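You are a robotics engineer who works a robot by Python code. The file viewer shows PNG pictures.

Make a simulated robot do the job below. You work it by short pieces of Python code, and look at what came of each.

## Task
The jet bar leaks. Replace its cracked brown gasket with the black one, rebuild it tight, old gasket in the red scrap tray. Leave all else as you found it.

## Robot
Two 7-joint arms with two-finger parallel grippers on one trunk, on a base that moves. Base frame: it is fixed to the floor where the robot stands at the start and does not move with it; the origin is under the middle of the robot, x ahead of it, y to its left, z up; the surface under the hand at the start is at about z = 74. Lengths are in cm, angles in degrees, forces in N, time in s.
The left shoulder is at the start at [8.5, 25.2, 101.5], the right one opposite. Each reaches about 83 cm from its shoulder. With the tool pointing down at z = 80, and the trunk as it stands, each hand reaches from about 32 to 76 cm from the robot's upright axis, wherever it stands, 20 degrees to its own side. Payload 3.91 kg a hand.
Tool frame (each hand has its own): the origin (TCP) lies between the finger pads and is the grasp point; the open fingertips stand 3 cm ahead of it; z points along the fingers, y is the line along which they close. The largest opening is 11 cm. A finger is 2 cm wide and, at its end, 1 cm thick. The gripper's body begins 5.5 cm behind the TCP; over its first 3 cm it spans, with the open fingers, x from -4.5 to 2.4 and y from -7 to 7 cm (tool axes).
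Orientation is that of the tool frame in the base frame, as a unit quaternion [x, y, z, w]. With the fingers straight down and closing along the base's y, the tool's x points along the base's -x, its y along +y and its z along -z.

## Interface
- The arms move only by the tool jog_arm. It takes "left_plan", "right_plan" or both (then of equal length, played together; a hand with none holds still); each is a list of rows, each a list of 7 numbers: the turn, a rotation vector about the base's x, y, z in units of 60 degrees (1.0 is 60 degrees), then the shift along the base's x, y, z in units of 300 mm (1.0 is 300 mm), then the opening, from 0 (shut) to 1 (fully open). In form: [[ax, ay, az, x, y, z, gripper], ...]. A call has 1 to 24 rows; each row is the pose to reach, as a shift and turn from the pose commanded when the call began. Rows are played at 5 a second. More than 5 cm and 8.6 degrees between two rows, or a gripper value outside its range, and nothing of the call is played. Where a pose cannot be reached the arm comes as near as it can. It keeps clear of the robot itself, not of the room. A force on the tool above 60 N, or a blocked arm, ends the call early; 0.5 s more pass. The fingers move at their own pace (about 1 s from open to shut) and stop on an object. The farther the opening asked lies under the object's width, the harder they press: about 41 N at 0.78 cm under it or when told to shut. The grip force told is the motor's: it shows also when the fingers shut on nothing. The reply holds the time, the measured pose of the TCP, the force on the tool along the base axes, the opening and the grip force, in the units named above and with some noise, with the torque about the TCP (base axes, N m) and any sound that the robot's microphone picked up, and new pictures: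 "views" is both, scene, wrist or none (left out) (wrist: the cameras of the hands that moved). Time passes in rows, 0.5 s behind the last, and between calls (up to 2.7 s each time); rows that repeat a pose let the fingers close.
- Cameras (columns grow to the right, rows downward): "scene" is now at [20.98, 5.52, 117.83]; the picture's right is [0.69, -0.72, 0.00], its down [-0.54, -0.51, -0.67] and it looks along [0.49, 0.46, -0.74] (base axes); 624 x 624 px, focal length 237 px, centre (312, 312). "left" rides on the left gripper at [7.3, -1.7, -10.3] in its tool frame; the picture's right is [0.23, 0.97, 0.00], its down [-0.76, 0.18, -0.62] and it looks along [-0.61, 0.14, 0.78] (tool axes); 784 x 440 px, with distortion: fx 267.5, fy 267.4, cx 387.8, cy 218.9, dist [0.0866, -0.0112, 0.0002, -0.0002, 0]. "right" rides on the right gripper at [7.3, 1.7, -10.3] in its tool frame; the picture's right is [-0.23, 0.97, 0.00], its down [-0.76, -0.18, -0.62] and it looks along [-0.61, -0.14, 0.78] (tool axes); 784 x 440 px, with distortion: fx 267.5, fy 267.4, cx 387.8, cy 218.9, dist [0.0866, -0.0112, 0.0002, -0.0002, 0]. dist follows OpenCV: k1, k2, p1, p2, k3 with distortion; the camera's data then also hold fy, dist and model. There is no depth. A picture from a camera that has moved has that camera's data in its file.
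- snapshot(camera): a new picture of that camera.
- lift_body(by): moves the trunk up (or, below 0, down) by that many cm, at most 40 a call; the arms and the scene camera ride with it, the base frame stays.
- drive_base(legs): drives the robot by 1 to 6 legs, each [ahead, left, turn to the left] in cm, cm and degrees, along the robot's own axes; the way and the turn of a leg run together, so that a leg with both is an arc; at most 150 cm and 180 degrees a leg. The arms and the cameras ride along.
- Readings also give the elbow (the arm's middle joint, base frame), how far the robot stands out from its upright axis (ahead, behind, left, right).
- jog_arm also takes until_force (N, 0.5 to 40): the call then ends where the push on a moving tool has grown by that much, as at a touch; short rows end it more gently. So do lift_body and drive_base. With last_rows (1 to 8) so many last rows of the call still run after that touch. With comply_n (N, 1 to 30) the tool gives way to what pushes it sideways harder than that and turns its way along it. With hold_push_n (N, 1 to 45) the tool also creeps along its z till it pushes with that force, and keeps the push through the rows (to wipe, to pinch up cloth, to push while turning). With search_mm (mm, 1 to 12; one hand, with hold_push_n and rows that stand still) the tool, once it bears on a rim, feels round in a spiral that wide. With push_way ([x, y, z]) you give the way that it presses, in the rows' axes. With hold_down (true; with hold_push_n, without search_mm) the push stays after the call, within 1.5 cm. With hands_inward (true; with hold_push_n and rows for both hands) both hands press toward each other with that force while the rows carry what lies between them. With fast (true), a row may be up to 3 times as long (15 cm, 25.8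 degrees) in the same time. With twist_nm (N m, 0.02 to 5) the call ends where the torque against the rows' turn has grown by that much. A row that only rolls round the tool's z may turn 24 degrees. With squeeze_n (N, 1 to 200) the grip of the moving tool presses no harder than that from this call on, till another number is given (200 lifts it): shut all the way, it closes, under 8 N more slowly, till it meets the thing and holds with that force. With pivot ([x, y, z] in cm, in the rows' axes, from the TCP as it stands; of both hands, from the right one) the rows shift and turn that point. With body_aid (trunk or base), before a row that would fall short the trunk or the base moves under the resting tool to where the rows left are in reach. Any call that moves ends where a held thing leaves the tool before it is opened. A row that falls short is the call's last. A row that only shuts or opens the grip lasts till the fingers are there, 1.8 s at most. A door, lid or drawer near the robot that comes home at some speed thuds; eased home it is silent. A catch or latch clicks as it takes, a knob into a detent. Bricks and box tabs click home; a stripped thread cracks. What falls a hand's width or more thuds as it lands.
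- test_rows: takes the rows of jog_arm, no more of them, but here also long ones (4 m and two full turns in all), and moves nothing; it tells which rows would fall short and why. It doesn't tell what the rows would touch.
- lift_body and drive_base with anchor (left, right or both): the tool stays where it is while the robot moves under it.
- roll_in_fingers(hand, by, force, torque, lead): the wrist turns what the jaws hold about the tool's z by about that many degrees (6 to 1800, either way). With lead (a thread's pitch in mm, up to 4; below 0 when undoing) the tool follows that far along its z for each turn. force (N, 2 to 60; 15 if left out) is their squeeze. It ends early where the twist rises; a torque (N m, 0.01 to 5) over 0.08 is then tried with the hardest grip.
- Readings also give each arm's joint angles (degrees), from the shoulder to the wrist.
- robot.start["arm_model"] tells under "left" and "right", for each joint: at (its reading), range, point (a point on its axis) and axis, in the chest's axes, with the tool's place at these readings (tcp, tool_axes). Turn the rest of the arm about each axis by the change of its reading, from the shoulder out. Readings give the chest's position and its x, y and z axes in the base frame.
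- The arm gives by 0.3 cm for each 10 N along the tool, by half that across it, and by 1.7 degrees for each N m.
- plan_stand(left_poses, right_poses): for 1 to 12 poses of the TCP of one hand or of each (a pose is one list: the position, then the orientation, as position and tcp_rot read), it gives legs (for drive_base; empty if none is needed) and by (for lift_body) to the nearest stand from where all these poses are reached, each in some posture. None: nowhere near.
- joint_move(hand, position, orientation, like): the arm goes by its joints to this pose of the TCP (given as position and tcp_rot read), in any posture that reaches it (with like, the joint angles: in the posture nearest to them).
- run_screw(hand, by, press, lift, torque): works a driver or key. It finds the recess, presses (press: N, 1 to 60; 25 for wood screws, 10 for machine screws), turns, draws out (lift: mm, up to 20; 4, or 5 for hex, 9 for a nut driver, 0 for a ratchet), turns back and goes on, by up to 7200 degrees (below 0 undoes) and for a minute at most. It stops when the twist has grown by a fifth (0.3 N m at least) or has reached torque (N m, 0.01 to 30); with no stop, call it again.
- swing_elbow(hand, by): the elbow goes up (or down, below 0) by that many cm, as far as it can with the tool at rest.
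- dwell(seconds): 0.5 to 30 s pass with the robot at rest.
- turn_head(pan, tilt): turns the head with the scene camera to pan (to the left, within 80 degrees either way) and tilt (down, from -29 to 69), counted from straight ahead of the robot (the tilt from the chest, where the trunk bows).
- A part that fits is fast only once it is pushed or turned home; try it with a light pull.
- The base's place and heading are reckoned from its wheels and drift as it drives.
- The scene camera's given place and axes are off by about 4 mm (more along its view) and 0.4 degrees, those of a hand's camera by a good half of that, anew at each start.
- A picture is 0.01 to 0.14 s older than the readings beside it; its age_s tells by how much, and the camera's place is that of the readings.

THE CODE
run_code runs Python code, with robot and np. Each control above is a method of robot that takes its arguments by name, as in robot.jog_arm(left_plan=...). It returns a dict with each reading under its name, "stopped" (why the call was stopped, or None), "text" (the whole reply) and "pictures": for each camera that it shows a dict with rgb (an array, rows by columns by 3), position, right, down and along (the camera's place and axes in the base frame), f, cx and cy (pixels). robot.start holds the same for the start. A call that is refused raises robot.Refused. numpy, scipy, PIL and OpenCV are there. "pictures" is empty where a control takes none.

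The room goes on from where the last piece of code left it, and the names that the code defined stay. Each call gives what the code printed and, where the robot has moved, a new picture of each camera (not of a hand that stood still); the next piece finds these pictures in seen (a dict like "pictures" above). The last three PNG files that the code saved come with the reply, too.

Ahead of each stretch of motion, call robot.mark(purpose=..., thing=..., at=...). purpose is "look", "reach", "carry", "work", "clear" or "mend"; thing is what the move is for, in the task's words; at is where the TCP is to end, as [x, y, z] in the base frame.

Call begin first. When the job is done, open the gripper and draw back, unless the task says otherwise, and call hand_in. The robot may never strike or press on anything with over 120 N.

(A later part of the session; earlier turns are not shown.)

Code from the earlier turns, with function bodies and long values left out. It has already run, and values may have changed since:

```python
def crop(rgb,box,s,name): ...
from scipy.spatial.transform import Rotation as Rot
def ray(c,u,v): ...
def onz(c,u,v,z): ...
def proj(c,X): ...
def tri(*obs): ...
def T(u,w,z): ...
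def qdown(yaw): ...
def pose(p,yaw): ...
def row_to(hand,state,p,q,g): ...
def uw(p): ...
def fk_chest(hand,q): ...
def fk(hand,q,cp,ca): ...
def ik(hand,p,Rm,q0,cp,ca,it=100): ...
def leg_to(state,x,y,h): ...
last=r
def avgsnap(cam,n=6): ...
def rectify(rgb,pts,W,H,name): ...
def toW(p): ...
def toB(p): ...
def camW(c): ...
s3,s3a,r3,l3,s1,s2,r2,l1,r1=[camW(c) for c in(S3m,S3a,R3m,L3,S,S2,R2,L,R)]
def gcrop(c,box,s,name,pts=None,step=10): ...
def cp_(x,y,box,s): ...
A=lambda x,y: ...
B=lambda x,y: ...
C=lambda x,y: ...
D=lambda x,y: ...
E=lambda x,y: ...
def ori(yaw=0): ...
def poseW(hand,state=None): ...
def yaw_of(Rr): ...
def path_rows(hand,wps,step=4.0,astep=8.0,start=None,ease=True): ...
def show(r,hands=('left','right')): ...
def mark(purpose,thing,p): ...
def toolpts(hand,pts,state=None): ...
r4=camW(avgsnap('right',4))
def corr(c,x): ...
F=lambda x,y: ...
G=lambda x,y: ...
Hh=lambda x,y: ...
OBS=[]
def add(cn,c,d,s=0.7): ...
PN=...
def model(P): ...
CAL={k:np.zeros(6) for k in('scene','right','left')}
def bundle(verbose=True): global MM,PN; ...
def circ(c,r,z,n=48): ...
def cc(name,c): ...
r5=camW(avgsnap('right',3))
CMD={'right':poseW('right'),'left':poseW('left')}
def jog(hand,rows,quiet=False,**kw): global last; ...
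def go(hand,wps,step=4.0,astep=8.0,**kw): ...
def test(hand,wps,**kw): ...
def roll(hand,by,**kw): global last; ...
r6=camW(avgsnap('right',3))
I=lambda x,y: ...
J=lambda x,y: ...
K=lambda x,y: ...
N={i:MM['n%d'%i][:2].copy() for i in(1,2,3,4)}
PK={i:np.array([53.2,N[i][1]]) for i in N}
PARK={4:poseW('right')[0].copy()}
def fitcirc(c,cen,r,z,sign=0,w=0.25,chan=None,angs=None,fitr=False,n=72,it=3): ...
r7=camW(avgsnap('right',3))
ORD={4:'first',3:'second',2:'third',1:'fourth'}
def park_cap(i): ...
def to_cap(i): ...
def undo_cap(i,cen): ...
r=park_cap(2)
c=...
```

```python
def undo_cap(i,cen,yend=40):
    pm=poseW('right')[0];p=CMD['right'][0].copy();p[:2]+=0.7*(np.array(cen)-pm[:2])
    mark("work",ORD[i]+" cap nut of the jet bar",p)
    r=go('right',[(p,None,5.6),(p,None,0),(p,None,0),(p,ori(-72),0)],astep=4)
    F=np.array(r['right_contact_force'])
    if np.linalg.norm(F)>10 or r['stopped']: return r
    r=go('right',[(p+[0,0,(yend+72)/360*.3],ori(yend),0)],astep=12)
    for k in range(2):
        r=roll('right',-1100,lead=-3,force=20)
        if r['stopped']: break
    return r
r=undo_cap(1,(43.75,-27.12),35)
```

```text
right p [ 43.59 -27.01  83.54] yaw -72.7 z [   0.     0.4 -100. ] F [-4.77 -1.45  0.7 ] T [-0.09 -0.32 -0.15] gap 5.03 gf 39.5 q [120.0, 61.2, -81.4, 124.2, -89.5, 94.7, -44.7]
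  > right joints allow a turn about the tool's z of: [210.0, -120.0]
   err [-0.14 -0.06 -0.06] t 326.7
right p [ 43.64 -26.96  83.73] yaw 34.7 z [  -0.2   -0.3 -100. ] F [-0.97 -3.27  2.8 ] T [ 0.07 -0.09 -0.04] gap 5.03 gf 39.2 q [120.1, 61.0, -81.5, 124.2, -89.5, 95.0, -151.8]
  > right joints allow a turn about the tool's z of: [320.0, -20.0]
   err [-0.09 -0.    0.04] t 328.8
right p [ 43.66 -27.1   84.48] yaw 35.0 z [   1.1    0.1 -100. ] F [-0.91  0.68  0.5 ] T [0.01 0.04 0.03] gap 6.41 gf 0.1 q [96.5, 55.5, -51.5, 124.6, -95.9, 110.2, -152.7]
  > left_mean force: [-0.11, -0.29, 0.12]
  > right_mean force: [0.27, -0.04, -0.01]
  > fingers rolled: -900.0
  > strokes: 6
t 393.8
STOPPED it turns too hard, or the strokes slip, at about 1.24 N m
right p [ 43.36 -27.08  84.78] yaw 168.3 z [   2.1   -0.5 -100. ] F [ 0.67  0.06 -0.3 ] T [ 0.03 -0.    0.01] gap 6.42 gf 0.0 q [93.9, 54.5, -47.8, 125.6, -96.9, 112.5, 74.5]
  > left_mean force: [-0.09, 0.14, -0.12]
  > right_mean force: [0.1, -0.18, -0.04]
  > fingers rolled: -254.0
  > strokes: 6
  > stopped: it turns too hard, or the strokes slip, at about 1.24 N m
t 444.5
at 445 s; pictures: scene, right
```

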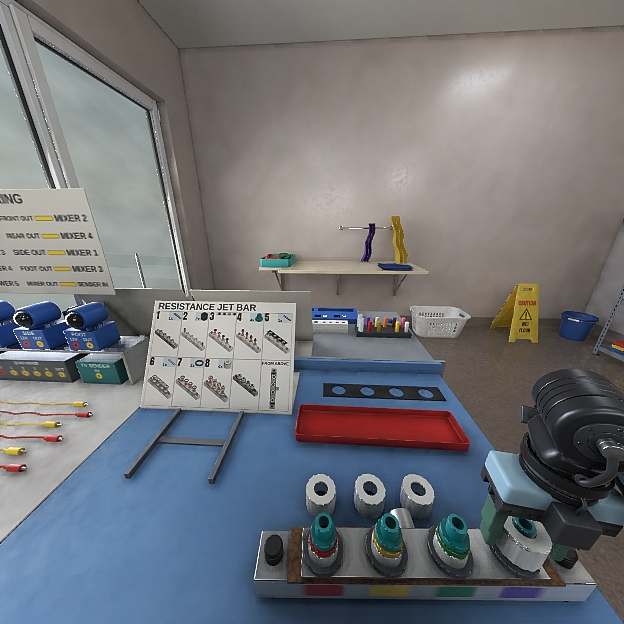

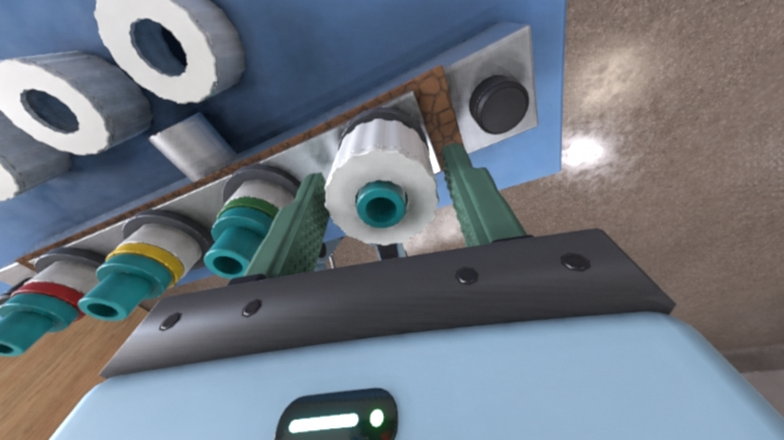

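```python
r8=cc('right',camW(avgsnap('right',4)));s8=cc('scene',camW(avgsnap('scene',4)));st8=last
for i in(1,2,3): print(i,fitcirc(r8,N[i],0.68,PN['zn'],1,fitr=True),N[i])
s3c=cc('scene',s3)
for i in(2,3,4): print(i,fitcirc(s8,N[i],0.68,PN['zn'],1),fitcirc(s3c,N[i],0.68,PN['zn'],1))
n1=(43.72,-27.1)
gcrop(r8,(300,80,480,260),5,'a.png',np.vstack([circ(n1,2.55,84.75),circ(n1,2.55,80.65),circ(n1,1.05,85.33,24)]))
gcrop(s8,(240,470,624,615),4,'b.png',[MM[k] for k in MM])
gcrop(r8,(0,130,340,370),4,'c.png')
```

```text
1 (array([ 43.61, -27.1 ]), 0.683, 0.001, 70) [ 43.79 -27.2 ]
2 (array([ 43.68, -18.43]), 0.678, 0.001, 72) [ 43.86 -18.57]
3 (array([43.76, -9.7 ]), 0.676, 0.011, 72) [43.94 -9.93]
2 (array([ 43.9 , -18.55]), 0.68, 0.012, 72) (array([ 43.86, -18.54]), 0.68, 0.013, 66)
3 (array([43.98, -9.93]), 0.68, 0.012, 63) (array([43.92, -9.92]), 0.68, 0.012, 72)
4 (array([44.06, -1.33]), 0.68, 0.013, 72) (array([44.01, -1.31]), 0.68, 0.013, 72)
at 445 s; pictures: a.png, b.png, c.png
```

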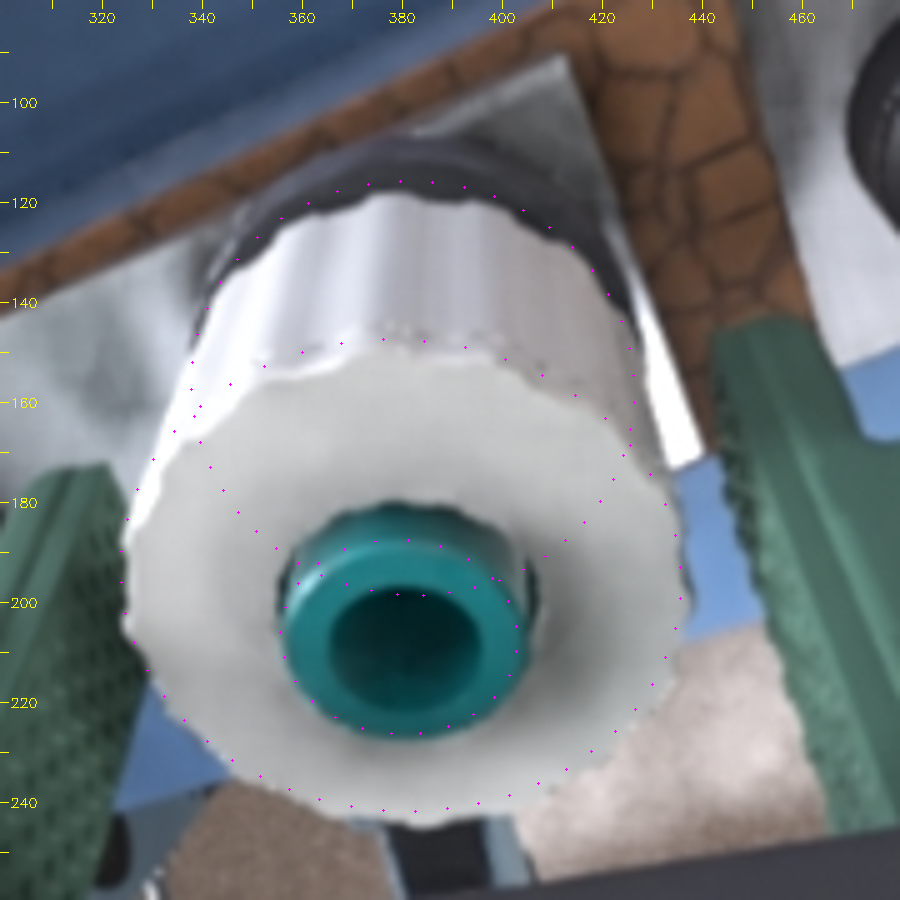

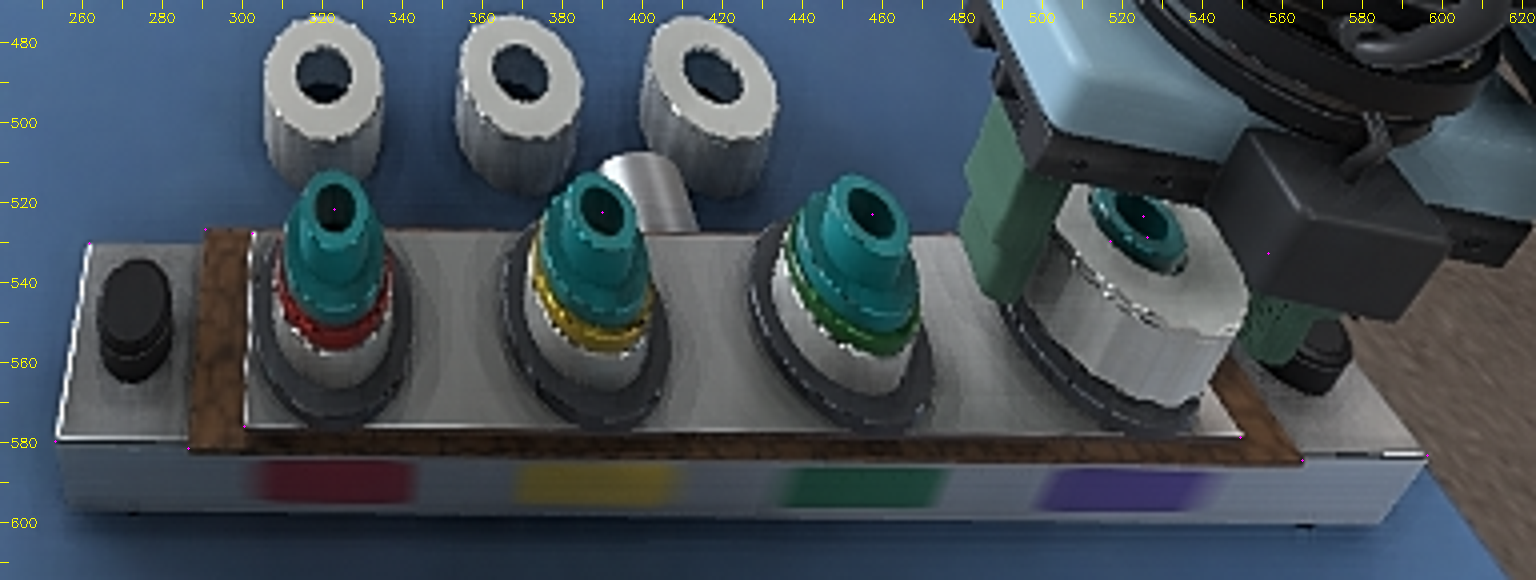

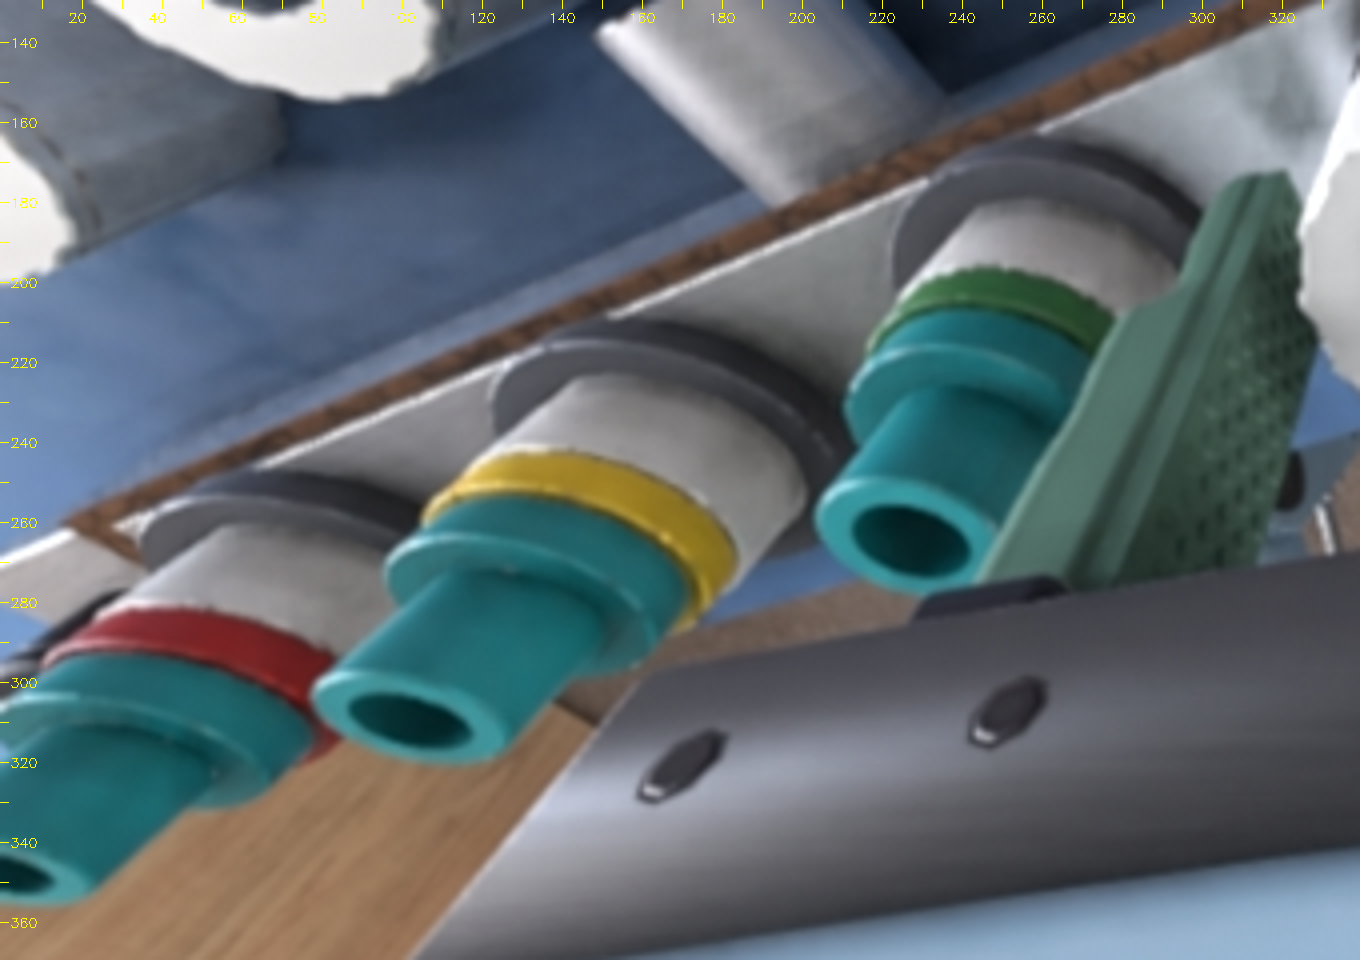

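```python
p=np.array([43.66,-27.1,84.7])
mark("mend","fourth cap nut of the jet bar",p)
r=go('right',[(p,ori(168),6.4),(p,None,5.6),(p,None,0),(p,None,0)])
if np.linalg.norm(r['right_contact_force'])<8:
    r=go('right',[(p+[0,0,0.08],ori(260),0),(p+[0,0,0.16],ori(350),0)],astep=12,twist_nm=0.4)
```

```text
right p [ 43.74 -27.12  84.8 ] yaw 167.9 z [   0.1    0.3 -100. ] F [ 0.15 -1.24 -0.6 ] T [-0.02  0.01  0.  ] gap 5.12 gf 40.5 q [95.5, 54.9, -49.7, 124.4, -95.6, 111.5, 74.4]
  > left_mean force: [0.18, -0.04, 0.21]
  > right_mean force: [-0.48, 0.08, 0.15]
  > right joints allow a turn about the tool's z of: [90.0, -240.0]
   err [ 0.08 -0.02  0.1 ] t 445.8
STOPPED stopped in row 3 (right hand): the torque grew by the amount asked; the commanded pose is now the measured one
right p [ 43.77 -27.12  84.78] yaw 176.1 z [   0.1    0.3 -100. ] F [ 1.12 -0.44  0.4 ] T [-0.01 -0.03 -0.06] gap 5.07 gf 40.8 q [99.7, 56.6, -54.8, 124.3, -94.0, 108.7, 66.5]
  > right joints allow a turn about the tool's z of: [100.0, -240.0]
  > stopped in row 3 (right hand): the torque grew by the amount asked; the commanded pose is now the measured one
   err [0. 0. 0.] t 446.7
at 447 s; pictures: scene, right
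```

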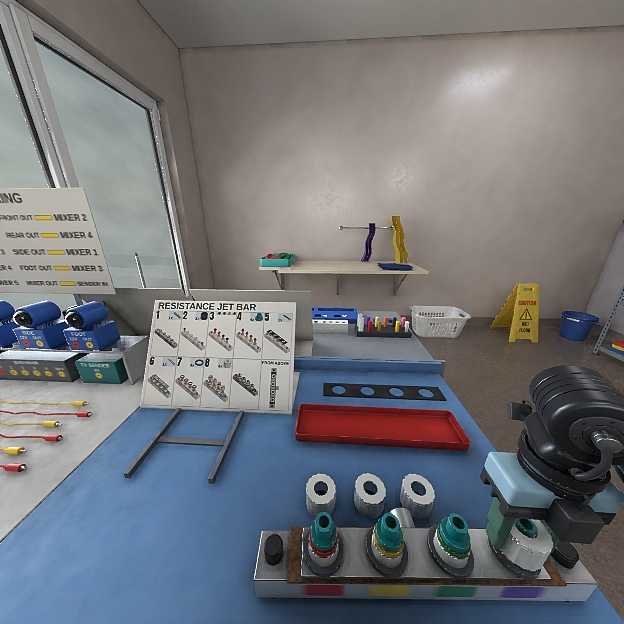

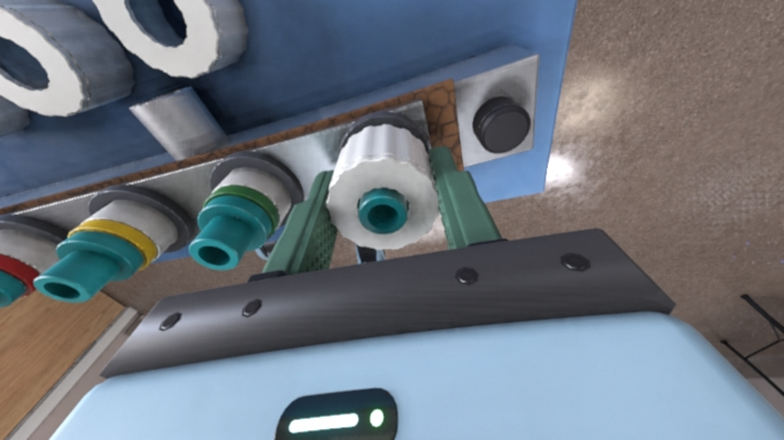

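```python
print(last['right_elbow'],toW(last['right_elbow']))
p,Rr=CMD['right']
r=go('right',[(p+[0,0,0.6],None,0,0.1)],until_force=4)
r9=cc('right',camW(avgsnap('right',3)))
gcrop(r9,(300,80,480,260),5,'a.png',np.vstack([circ(n1,2.55,84.75),circ(n1,2.55,80.65),circ(n1,1.05,85.33,24)]))
```

```text
[14.99, 34.38, 93.89] [ 27.68 -51.62  93.89]
STOPPED stopped in row 3 (right hand): the force on the tool changed by as much as was asked; the commanded pose now lies on the row's line, as far along as the tool got
right p [ 43.77 -27.12  84.78] yaw 176.1 z [   0.1    0.3 -100. ] F [-0.05 -0.41  0.2 ] T [-0.01  0.02  0.  ] gap 5.07 gf 40.8 q [100.5, 56.9, -55.9, 124.3, -93.8, 108.0, 66.5]
  > right joints allow a turn about the tool's z of: [100.0, -240.0]
  > stopped in row 3 (right hand): the force on the tool changed by as much as was asked; the commanded pose now lies on the row's line, as far along as the tool got
   err [0. 0. 0.] t 447.7
at 448 s; pictures: scene, a.png
```

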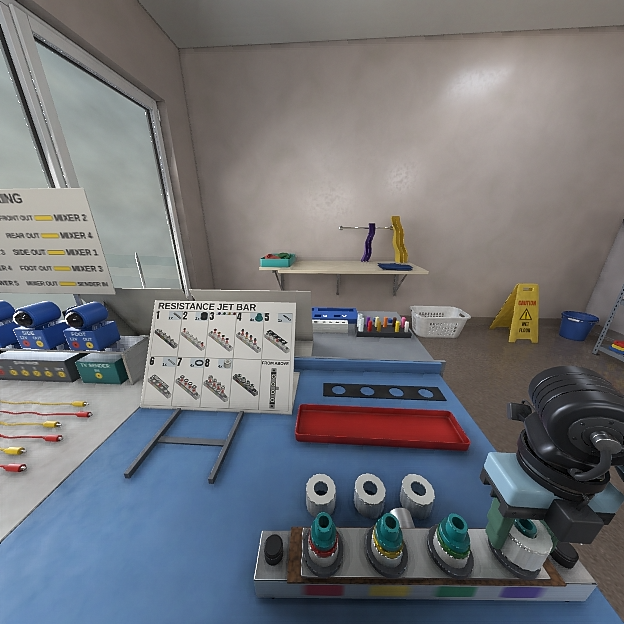

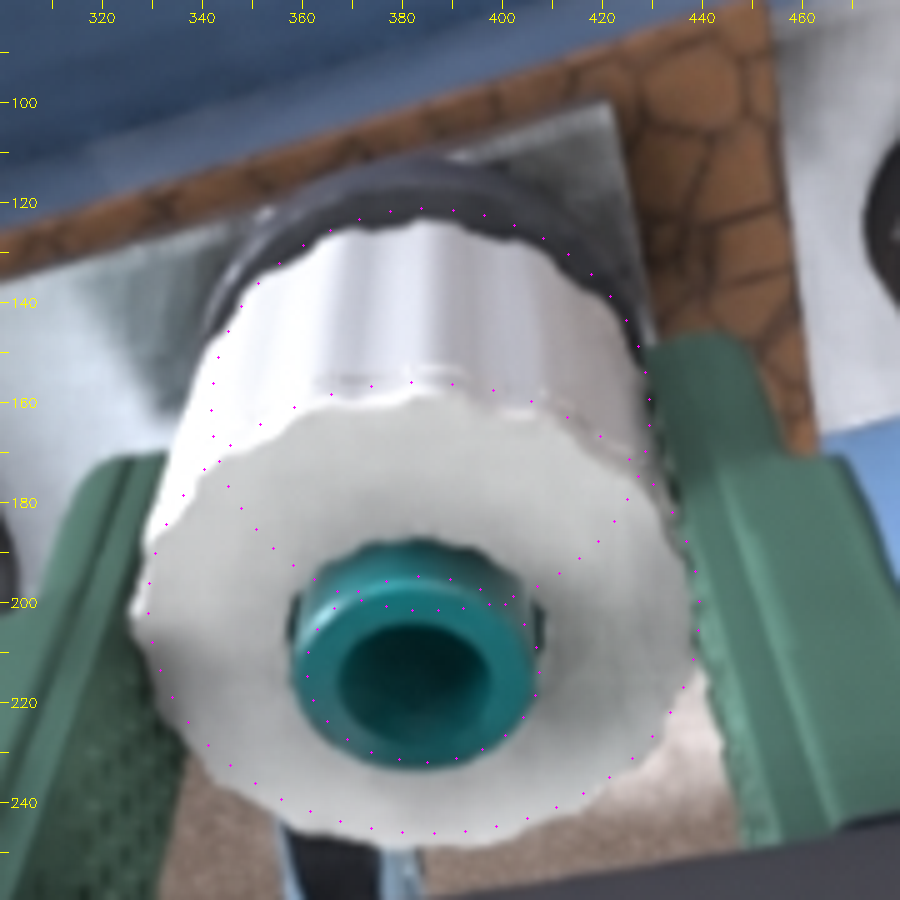

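```python
p,Rr=CMD['right'];y0=yaw_of(Rr)
r=go('right',[(p+[0,0,-0.02],ori(y0-24),0)],astep=3,twist_nm=0.3)
r10=cc('right',camW(avgsnap('right',3)))
gcrop(r10,(300,80,480,260),5,'a.png',np.vstack([circ(n1,2.55,84.75),circ(n1,2.55,80.65),circ(n1,1.05,85.33,24)]))
```

```text
right p [ 43.77 -27.13  84.76] yaw 151.9 z [   0.2    0.1 -100. ] F [-0.07 -0.19  1.  ] T [-0.   -0.01  0.02] gap 5.07 gf 41.0 q [106.1, 58.7, -63.1, 124.3, -92.2, 104.1, 90.9]
  > right joints allow a turn about the tool's z of: [80.0, -260.0]
   err [-0.   -0.01  0.  ] t 450.3
at 450 s; pictures: scene, right, a.png
```

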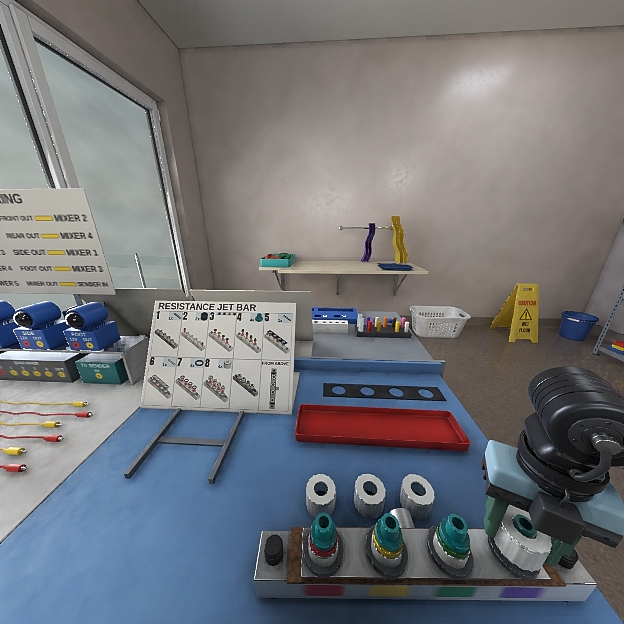

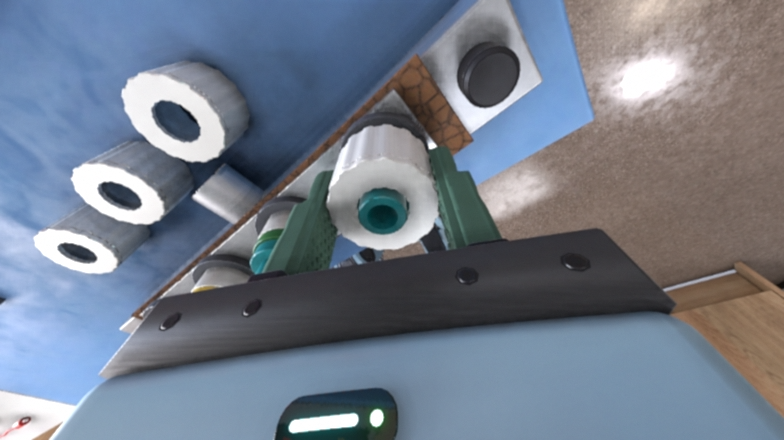

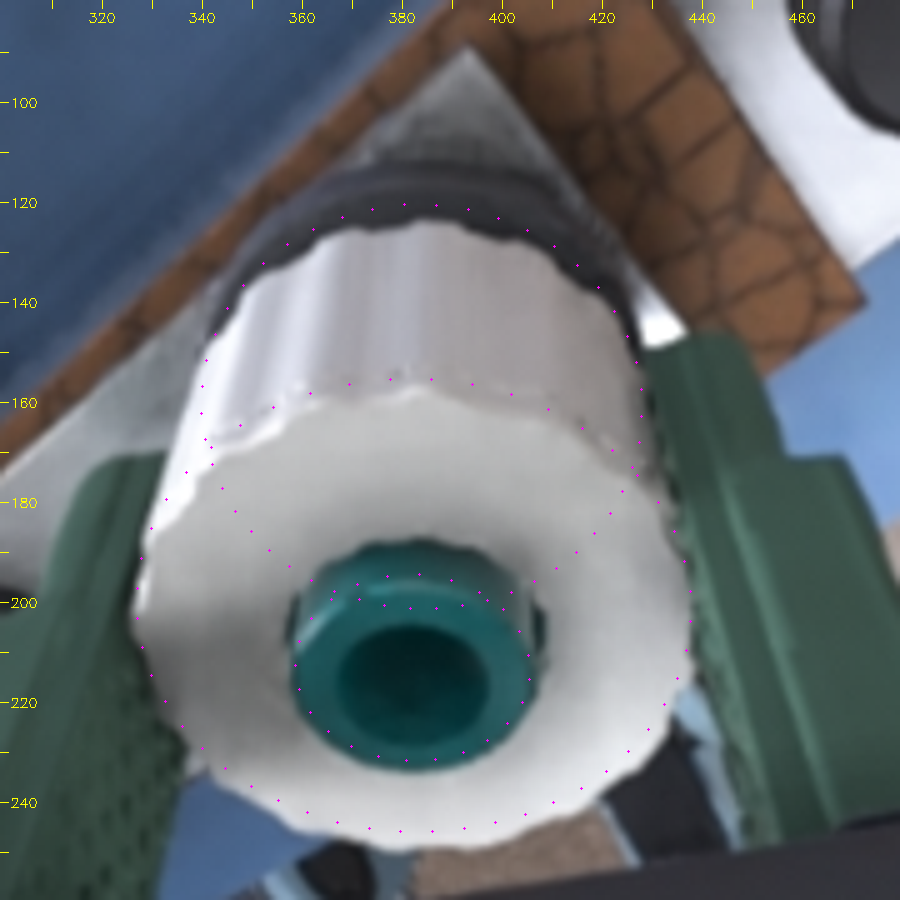

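```python
p,Rr=CMD['right'];y0=yaw_of(Rr)
r=go('right',[(p+[0,0,0.15],ori(y0+4),0),(p+[0,0,0.22],ori(y0+60),0)],astep=4,twist_nm=0.4)
```

```text
right p [ 43.66 -27.12  84.83] yaw -148.2 z [   0.4    0.2 -100. ] F [0.15 0.37 0.8 ] T [-0.01 -0.04  0.01] gap 5.07 gf 41.0 q [107.3, 58.9, -63.7, 124.3, -91.6, 103.9, 31.1]
  > right joints allow a turn about the tool's z of: [140.0, -200.0]
   err [-0.11 -0.   -0.15] t 454.3
at 454 s; pictures: scene, right
```

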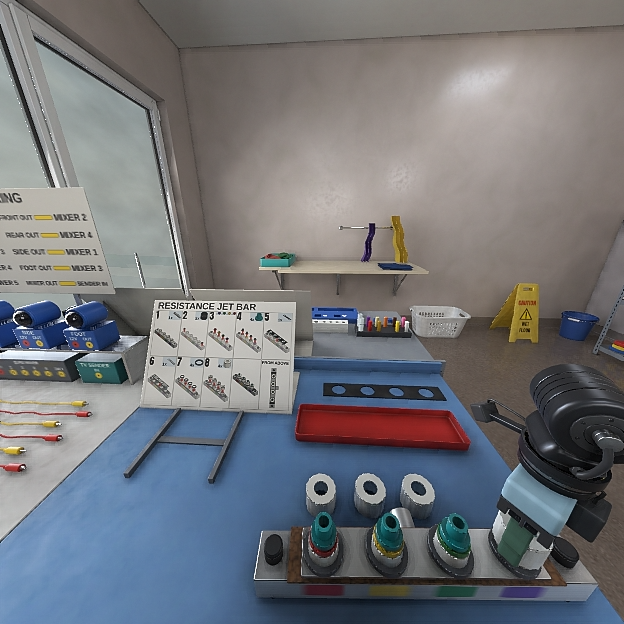

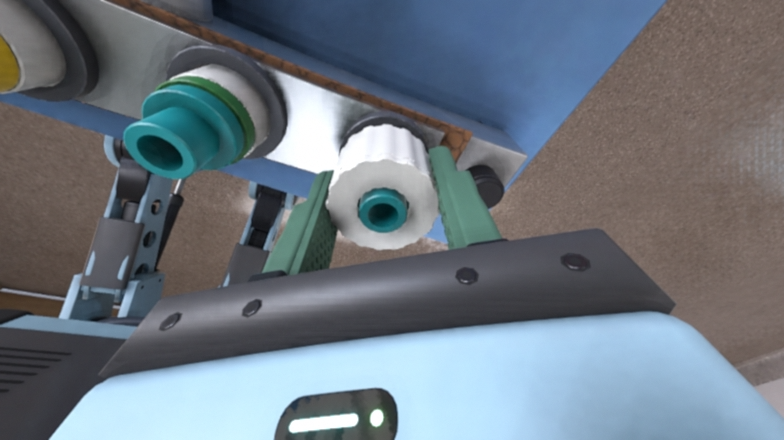

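```python
p,Rr=CMD['right'];y0=yaw_of(Rr)
r=go('right',[(p+[0,0,0.06],ori(y0+72),0),(p+[0,0,0.8],ori(y0+88),0,0.15)],astep=8,until_force=5,twist_nm=0.4)
```

```text
right p [ 43.69 -27.05  85.66] yaw -60.2 z [  -0.     0.6 -100. ] F [ 0.58 -0.98 -0.3 ] T [-0.02  0.02  0.01] gap 5.07 gf 40.5 q [107.8, 58.6, -62.9, 124.0, -90.5, 105.0, -56.9]
  > right joints allow a turn about the tool's z of: [230.0, -110.0]
   err [-0.08  0.06 -0.12] t 457.6
at 458 s; pictures: scene, right
```

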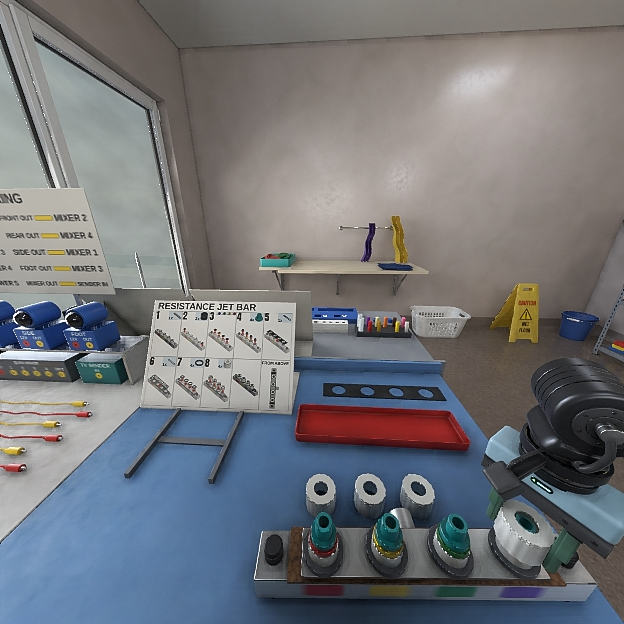

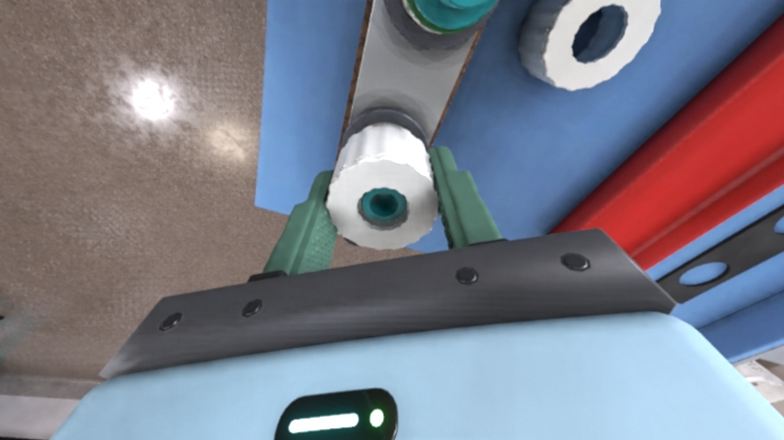

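```python
r=park_cap(1)
print(PARK)
s11=cc('scene',camW(avgsnap('scene',4)))
pts=np.vstack([np.vstack([circ(N[i],2.7,79.1),circ(N[i],2.7,79.6),circ(N[i],1.8,79.6),circ(N[i],1.8,81.9),circ(N[i],1.6,83.3)]) for i in(1,2,3,4)])
gcrop(s11,(280,505,420,595),10,'a.png',pts)
off=np.array([-0.18,0.14,0])
gcrop(r8,(20,140,320,340),5,'b.png',pts+off)
```

```text
STOPPED stopped in row 7 (right hand): the force on the tool changed by as much as was asked; the commanded pose now lies on the row's line, as far along as the tool got
right p [ 53.05 -27.09  77.61] yaw -0.1 z [   0.1   -0.2 -100. ] F [ 0.26 -0.43  0.4 ] T [ 0.01 -0.04 -0.01] gap 5.07 gf 40.6 q [111.4, 50.5, -79.5, 102.6, -98.6, 91.7, -128.9]
  > right joints allow a turn about the tool's z of: [300.0, -40.0]
  > stopped in row 7 (right hand): the force on the tool changed by as much as was asked; the commanded pose now lies on the row's line, as far along as the tool got
   err [0. 0. 0.] t 463.2
{4: array([53.06, -1.23, 77.65]), 3: array([ 53.21, -10.05,  77.33]), 2: array([ 53.05, -18.5 ,  77.63]), 1: array([ 53.05, -27.09,  77.61])}
at 463 s; pictures: scene, right, a.png, b.png
```

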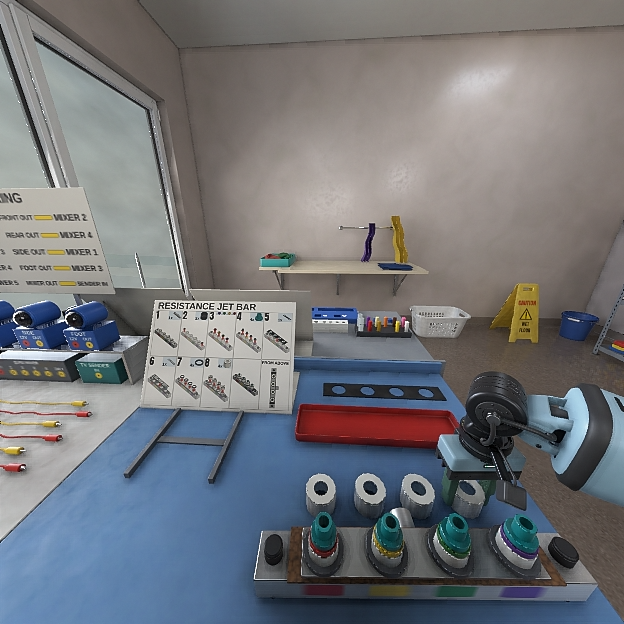

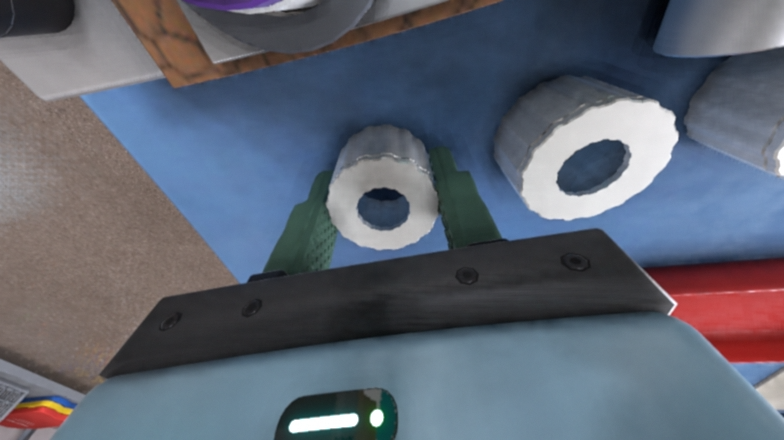

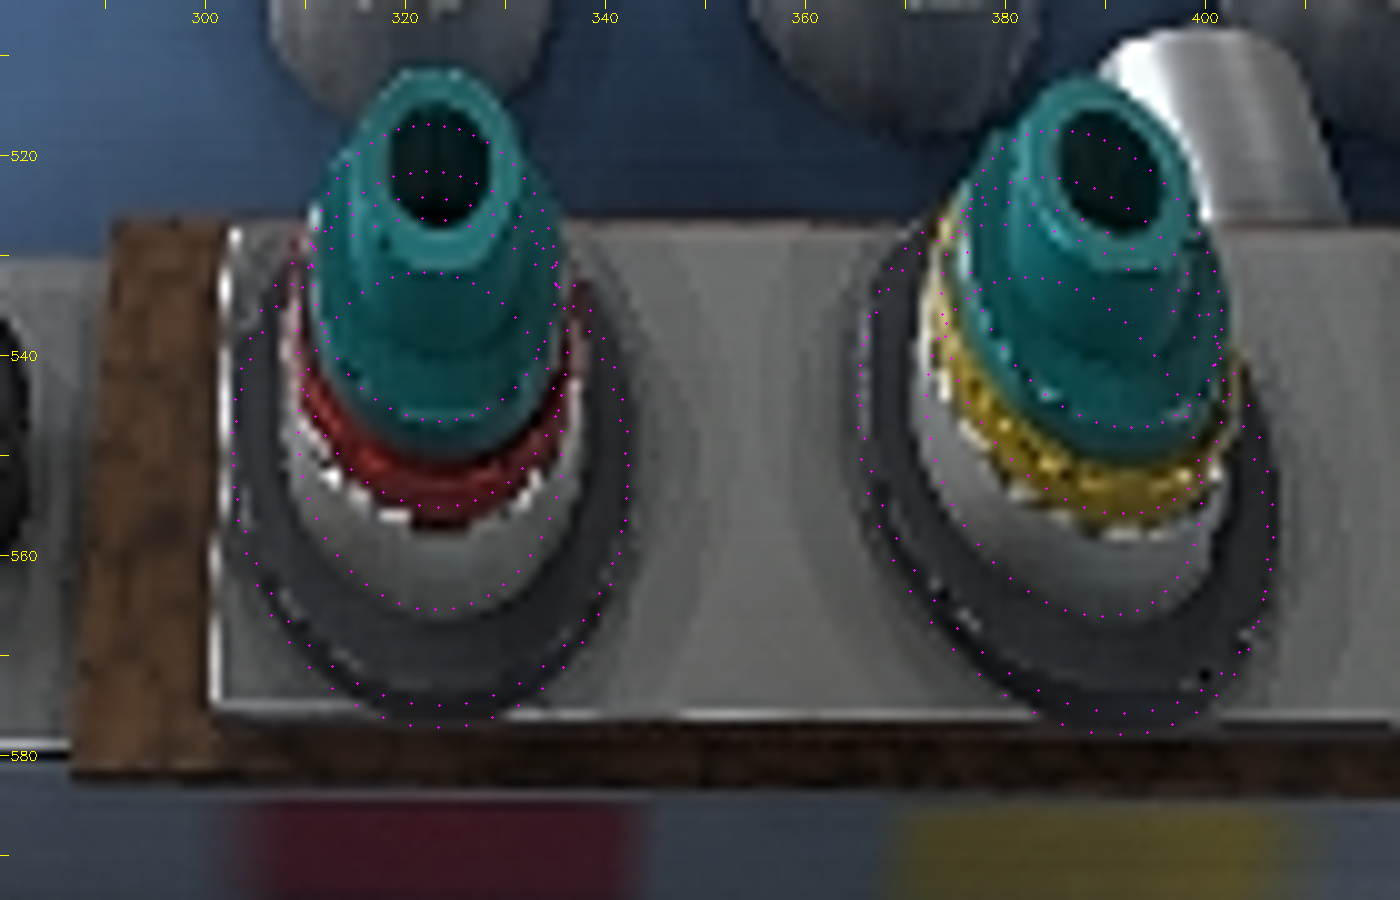

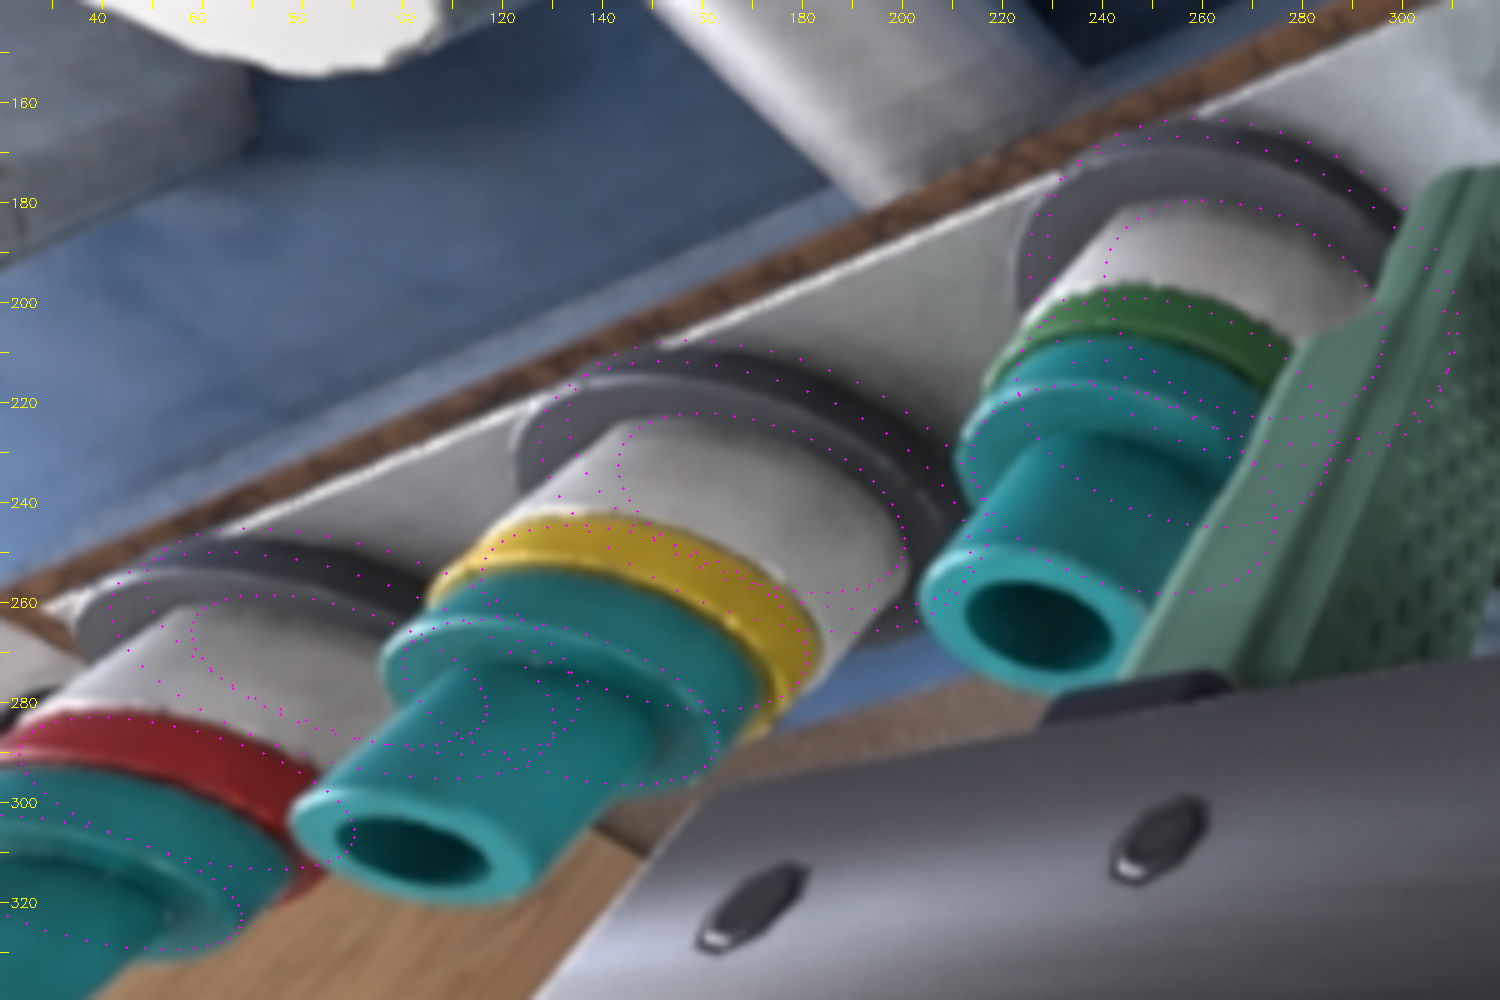

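```python
def uncorr(c,x):
    M2=np.array([c['right'],c['down'],c['along']]).T;M=M2@Rot.from_rotvec(x[3:6],degrees=True).as_matrix().T
    d=dict(c);d['position']=c['position']-M@x[:3];d['right'],d['down'],d['along']=M.T;return d
CAL0={k:v.copy() for k,v in CAL.items()}
raw8,raw9,raw10=[uncorr(x,CAL['right']) for x in(r8,r9,r10)];rawc1=c
def add_noz(raw,i,name='right',s=0.4):
    c_=cc(name,raw);cen,rr,e,n=fitcirc(c_,N[i],0.68,PN['zn'],1,w=0.3)
    uv=proj(c_,[*cen,PN['zn']])[0];OBS.append((name,raw,'n%d'%i,uv,s));return cen,n
OBS=[o for o in OBS if not(o[0]=='right' and o[2][0]=='n')]
for raw,i in((r4,4),(r4,3),(r5,4),(r6,4),(r3,3),(r3,2),(r3,1),(r7,3),(rawc1,1),(raw8,1),(raw8,2),(raw8,3),(raw9,1),(raw9,2),(raw9,3),(raw10,1)): print(i,add_noz(raw,i,s=0.6))
bundle()
for raw,i in((r4,4),(r5,4),(r6,4),(r7,3),(rawc1,1),(raw8,1),(raw9,1),(raw10,1),(raw8,2),(raw9,2)): print(i,fitcirc(cc('right',raw),N[i],0.68,PN['zn'],1,w=0.3,fitr=True))
```

```text
4 (array([44.05, -1.34]), 72)
3 (array([ 43.97, -10.  ]), 67)
4 (array([44.01, -1.3 ]), 66)
4 (array([44.05, -1.3 ]), 72)
3 (array([43.93, -9.9 ]), 71)
2 (array([ 43.86, -18.54]), 59)
1 (array([ 43.8 , -27.18]), 72)
3 (array([43.89, -9.9 ]), 45)
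1 (array([ 43.73, -27.1 ]), 42)
1 (array([ 43.62, -27.11]), 50)
2 (array([ 43.68, -18.43]), 72)
3 (array([43.76, -9.7 ]), 69)
1 (array([ 43.63, -26.98]), 47)
2 (array([ 43.66, -18.21]), 72)
3 (array([44.05, -9.36]), 52)
1 (array([ 43.6 , -26.99]), 45)
bx=43.83(0.01) by=-14.16(0.02) ba=-0.61(0.07) pitch=8.58(0.01) zn=85.41(0.11) zs=79.14(0.14) zg=78.70(0.13) zb=78.34(0.13) sw=2.56(0.02) sl=15.76(0.03) gw=2.90(0.02) gl=17.53(0.03) bw=2.63(0.03) bl=21.87(0.05) hx=82.97(0.33) hy=-20.62(0.16) ha=-3.31(0.61) zt=74.20(0.33) fdy=0.05(0.03) fdz=-0.04(0.10) fw=0.99(0.02)
{'scene': array([-0.09,  0.44,  0.32, -0.4 , -0.16,  0.13]), 'right': array([ 0.25,  0.04,  0.19,  0.16, -0.15, -0.23]), 'left': array([0., 0., 0., 0., 0., 0.])}
rms 1.927745452035929 [(('right', 'n4'), np.float64(3.3)), (('right', 'n1'), np.float64(-3.0)), (('right', 'n2'), np.float64(-2.3)), (('right', 'n1'), np.float64(1.8)), (('right', 'n2'), np.float64(4.1)), (('right', 'n2'), np.float64(-1.9)), (('right', 'n3'), np.float64(18.2)), (('right', 'n3'), np.float64(3.2)), (('right', 'f', 1, 1), np.float64(-1.9)), (('right', 'f', -1, 1), np.float64(-2.3))]
[array([ 43.7 , -27.03,  85.41]), array([ 43.79, -18.45,  85.41]), array([43.88, -9.87, 85.41]), array([43.97, -1.29, 85.41])]
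4 (array([44.01, -1.31]), 0.664, 0.001, 72)
4 (array([43.95, -1.25]), 0.676, 0.001, 64)
4 (array([44.03, -1.36]), 0.671, 0.0, 72)
3 (array([ 43.97, -10.  ]), 0.861, 0.029, 66)
1 (array([ 43.89, -27.14]), 0.874, 0.025, 67)
1 (array([ 43.67, -27.11]), 0.674, 0.001, 47)
1 (array([ 43.69, -26.98]), 0.682, 0.001, 45)
1 (array([ 43.66, -27.01]), 0.679, 0.0, 43)
2 (array([ 43.76, -18.52]), 0.67, 0.001, 72)
2 (array([ 43.75, -18.29]), 0.68, 0.002, 72)
at 463 s; pictures: none, as the robot has not moved
```

```python
OBS=[o for o in OBS if not(o[1] is raw9)]
bundle()
N={i:MM['n%d'%i][:2].copy() for i in(1,2,3,4)}
p=CMD['right'][0];y=p[1]
mark("reach","ring on the purple port of the jet bar",(*N[1],82.3))
r=go('right',[(p,None,5.8),(p,None,6.6),(p+[0,0,1.5],None,6.6),(p+[0,0,5],None,6.6),((52,y,87),ori(0),6.6),((49,y,89.8),None,6.6),((44.6,y,89.8),None,6.6),((*N[1],87.5),None,6.6),((*N[1],83.2),None,6.6,1.5)])
def look(hand='right',n=3):
    raw=camW(avgsnap(hand,n));return raw,cc(hand,raw)
raw12,r12=look();st12=last
print(fitcirc(r12,N[1],0.68,PN['zn'],1,w=0.2),fitcirc(r12,N[1],1.07,PN['zn'],0,w=0.2,angs=np.arange(-90,91,5)),N[1])
gcrop(r12,(290,90,480,280),5,'a.png',np.vstack([circ(N[1],0.68,PN['zn']),circ(N[1],1.07,PN['zn']),circ(N[1],2.72,79.6),circ(N[1],2.72,79.1),circ(N[1],1.9,79.6)]))
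```

```text
bx=43.83(0.01) by=-14.17(0.02) ba=-0.60(0.06) pitch=8.59(0.01) zn=85.41(0.11) zs=79.14(0.14) zg=78.70(0.13) zb=78.33(0.13) sw=2.57(0.03) sl=15.77(0.03) gw=2.90(0.02) gl=17.54(0.03) bw=2.63(0.03) bl=21.90(0.05) hx=82.99(0.32) hy=-20.63(0.16) ha=-3.32(0.61) zt=74.20(0.33) fdy=0.07(0.03) fdz=-0.04(0.10) fw=0.99(0.02)
{'scene': array([-0.09,  0.41,  0.28, -0.4 , -0.17,  0.13]), 'right': array([ 0.23,  0.04,  0.16,  0.14, -0.12, -0.21]), 'left': array([0., 0., 0., 0., 0., 0.])}
rms 0.7327130704018525 [(('right', 'n4'), np.float64(3.9)), (('right', 'f', -1, 1), np.float64(-2.1))]
[array([ 43.69, -27.05,  85.41]), array([ 43.78, -18.46,  85.41]), array([43.87, -9.88, 85.41]), array([43.96, -1.29, 85.41])]
right p [ 43.65 -27.21  83.33] yaw -0.2 z [  -0.1   -0.3 -100. ] F [ 0.   -0.54 -0.3 ] T [-0.03  0.    0.02] gap 6.67 gf 0.1 q [114.6, 60.7, -75.2, 124.5, -91.1, 97.6, -117.0]
  > right joints allow a turn about the tool's z of: [290.0, -50.0]
   err [-0.04 -0.16  0.13] t 466.9
(array([ 43.61, -27.09]), 0.68, 0.01, 72) (array([ 43.54, -27.1 ]), 1.07, 0.011, 34) [ 43.69 -27.05]
at 467 s; pictures: scene, right, a.png
```

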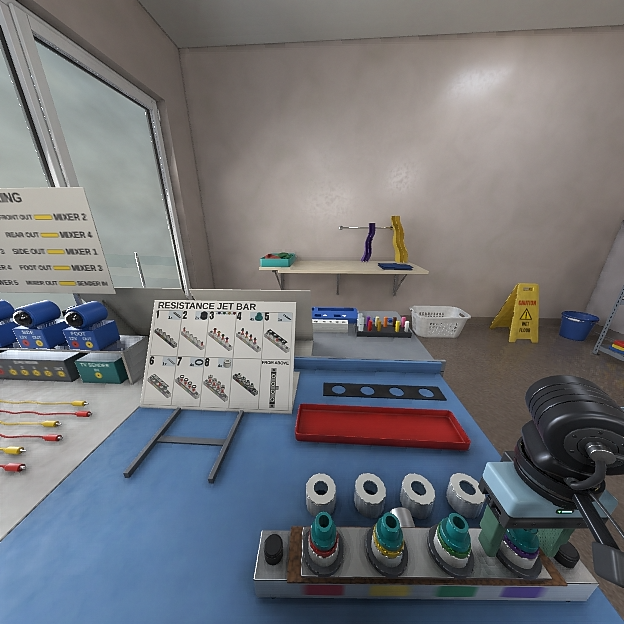

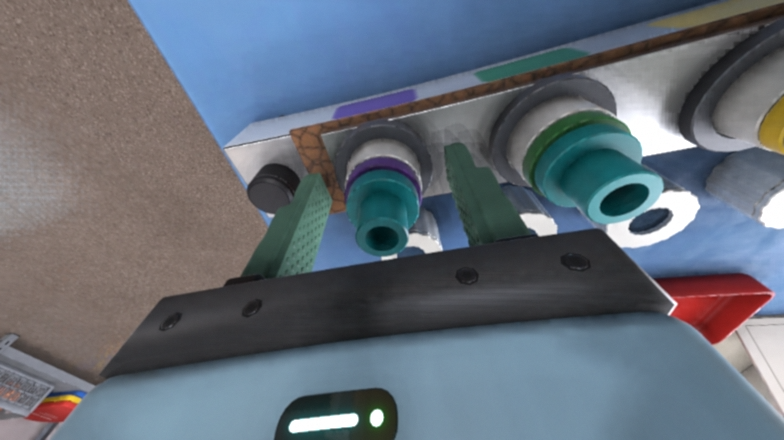

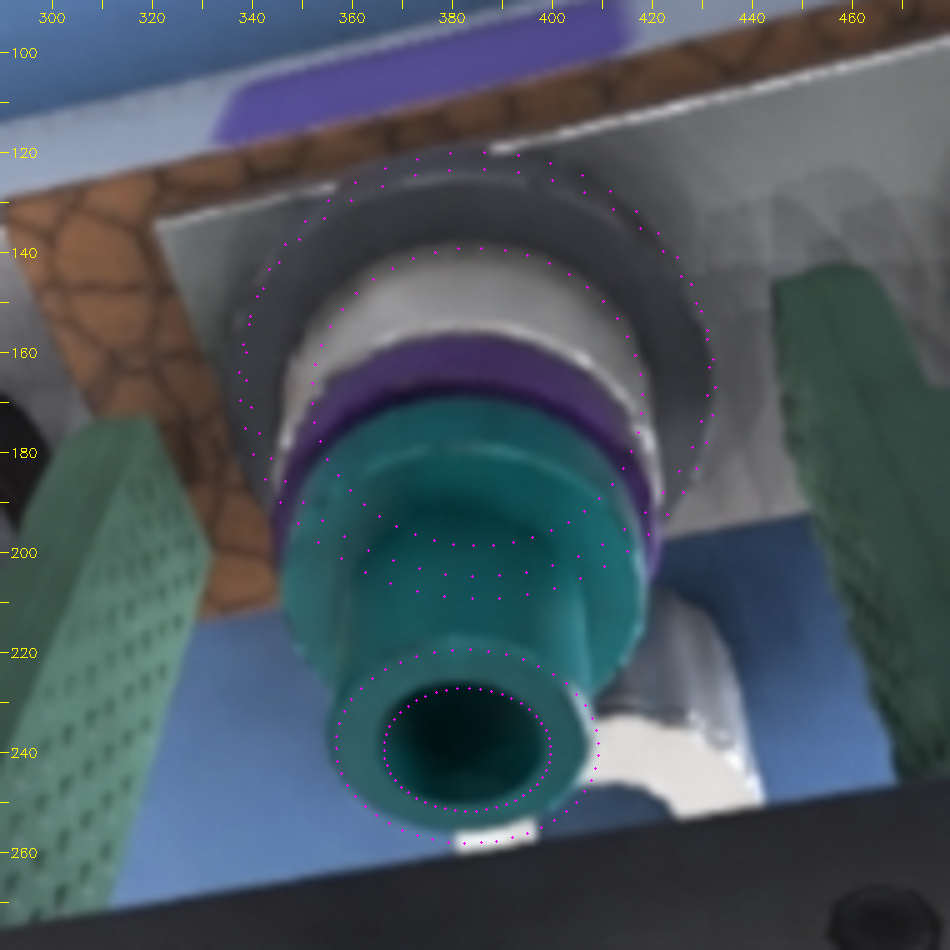

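```python
p=CMD['right'][0].copy();p[:2]+=[0,0.1]
r=go('right',[((*p[:2],81.5),None,6.6,0.15)],until_force=2.5)
```

```text
STOPPED stopped in row 8 (right hand): the force on the tool changed by as much as was asked; the commanded pose now lies on the row's line, as far along as the tool got
right p [ 43.75 -27.07  82.39] yaw -0.2 z [   0.1   -0.2 -100. ] F [-0.37  0.15  0.1 ] T [ 0.01 -0.   -0.02] gap 6.67 gf 0.1 q [113.5, 60.7, -75.6, 124.4, -92.4, 96.6, -117.2]
  > right joints allow a turn about the tool's z of: [290.0, -50.0]
  > stopped in row 8 (right hand): the force on the tool changed by as much as was asked; the commanded pose now lies on the row's line, as far along as the tool got
   err [0. 0. 0.] t 468.9
at 469 s; pictures: scene, right
```

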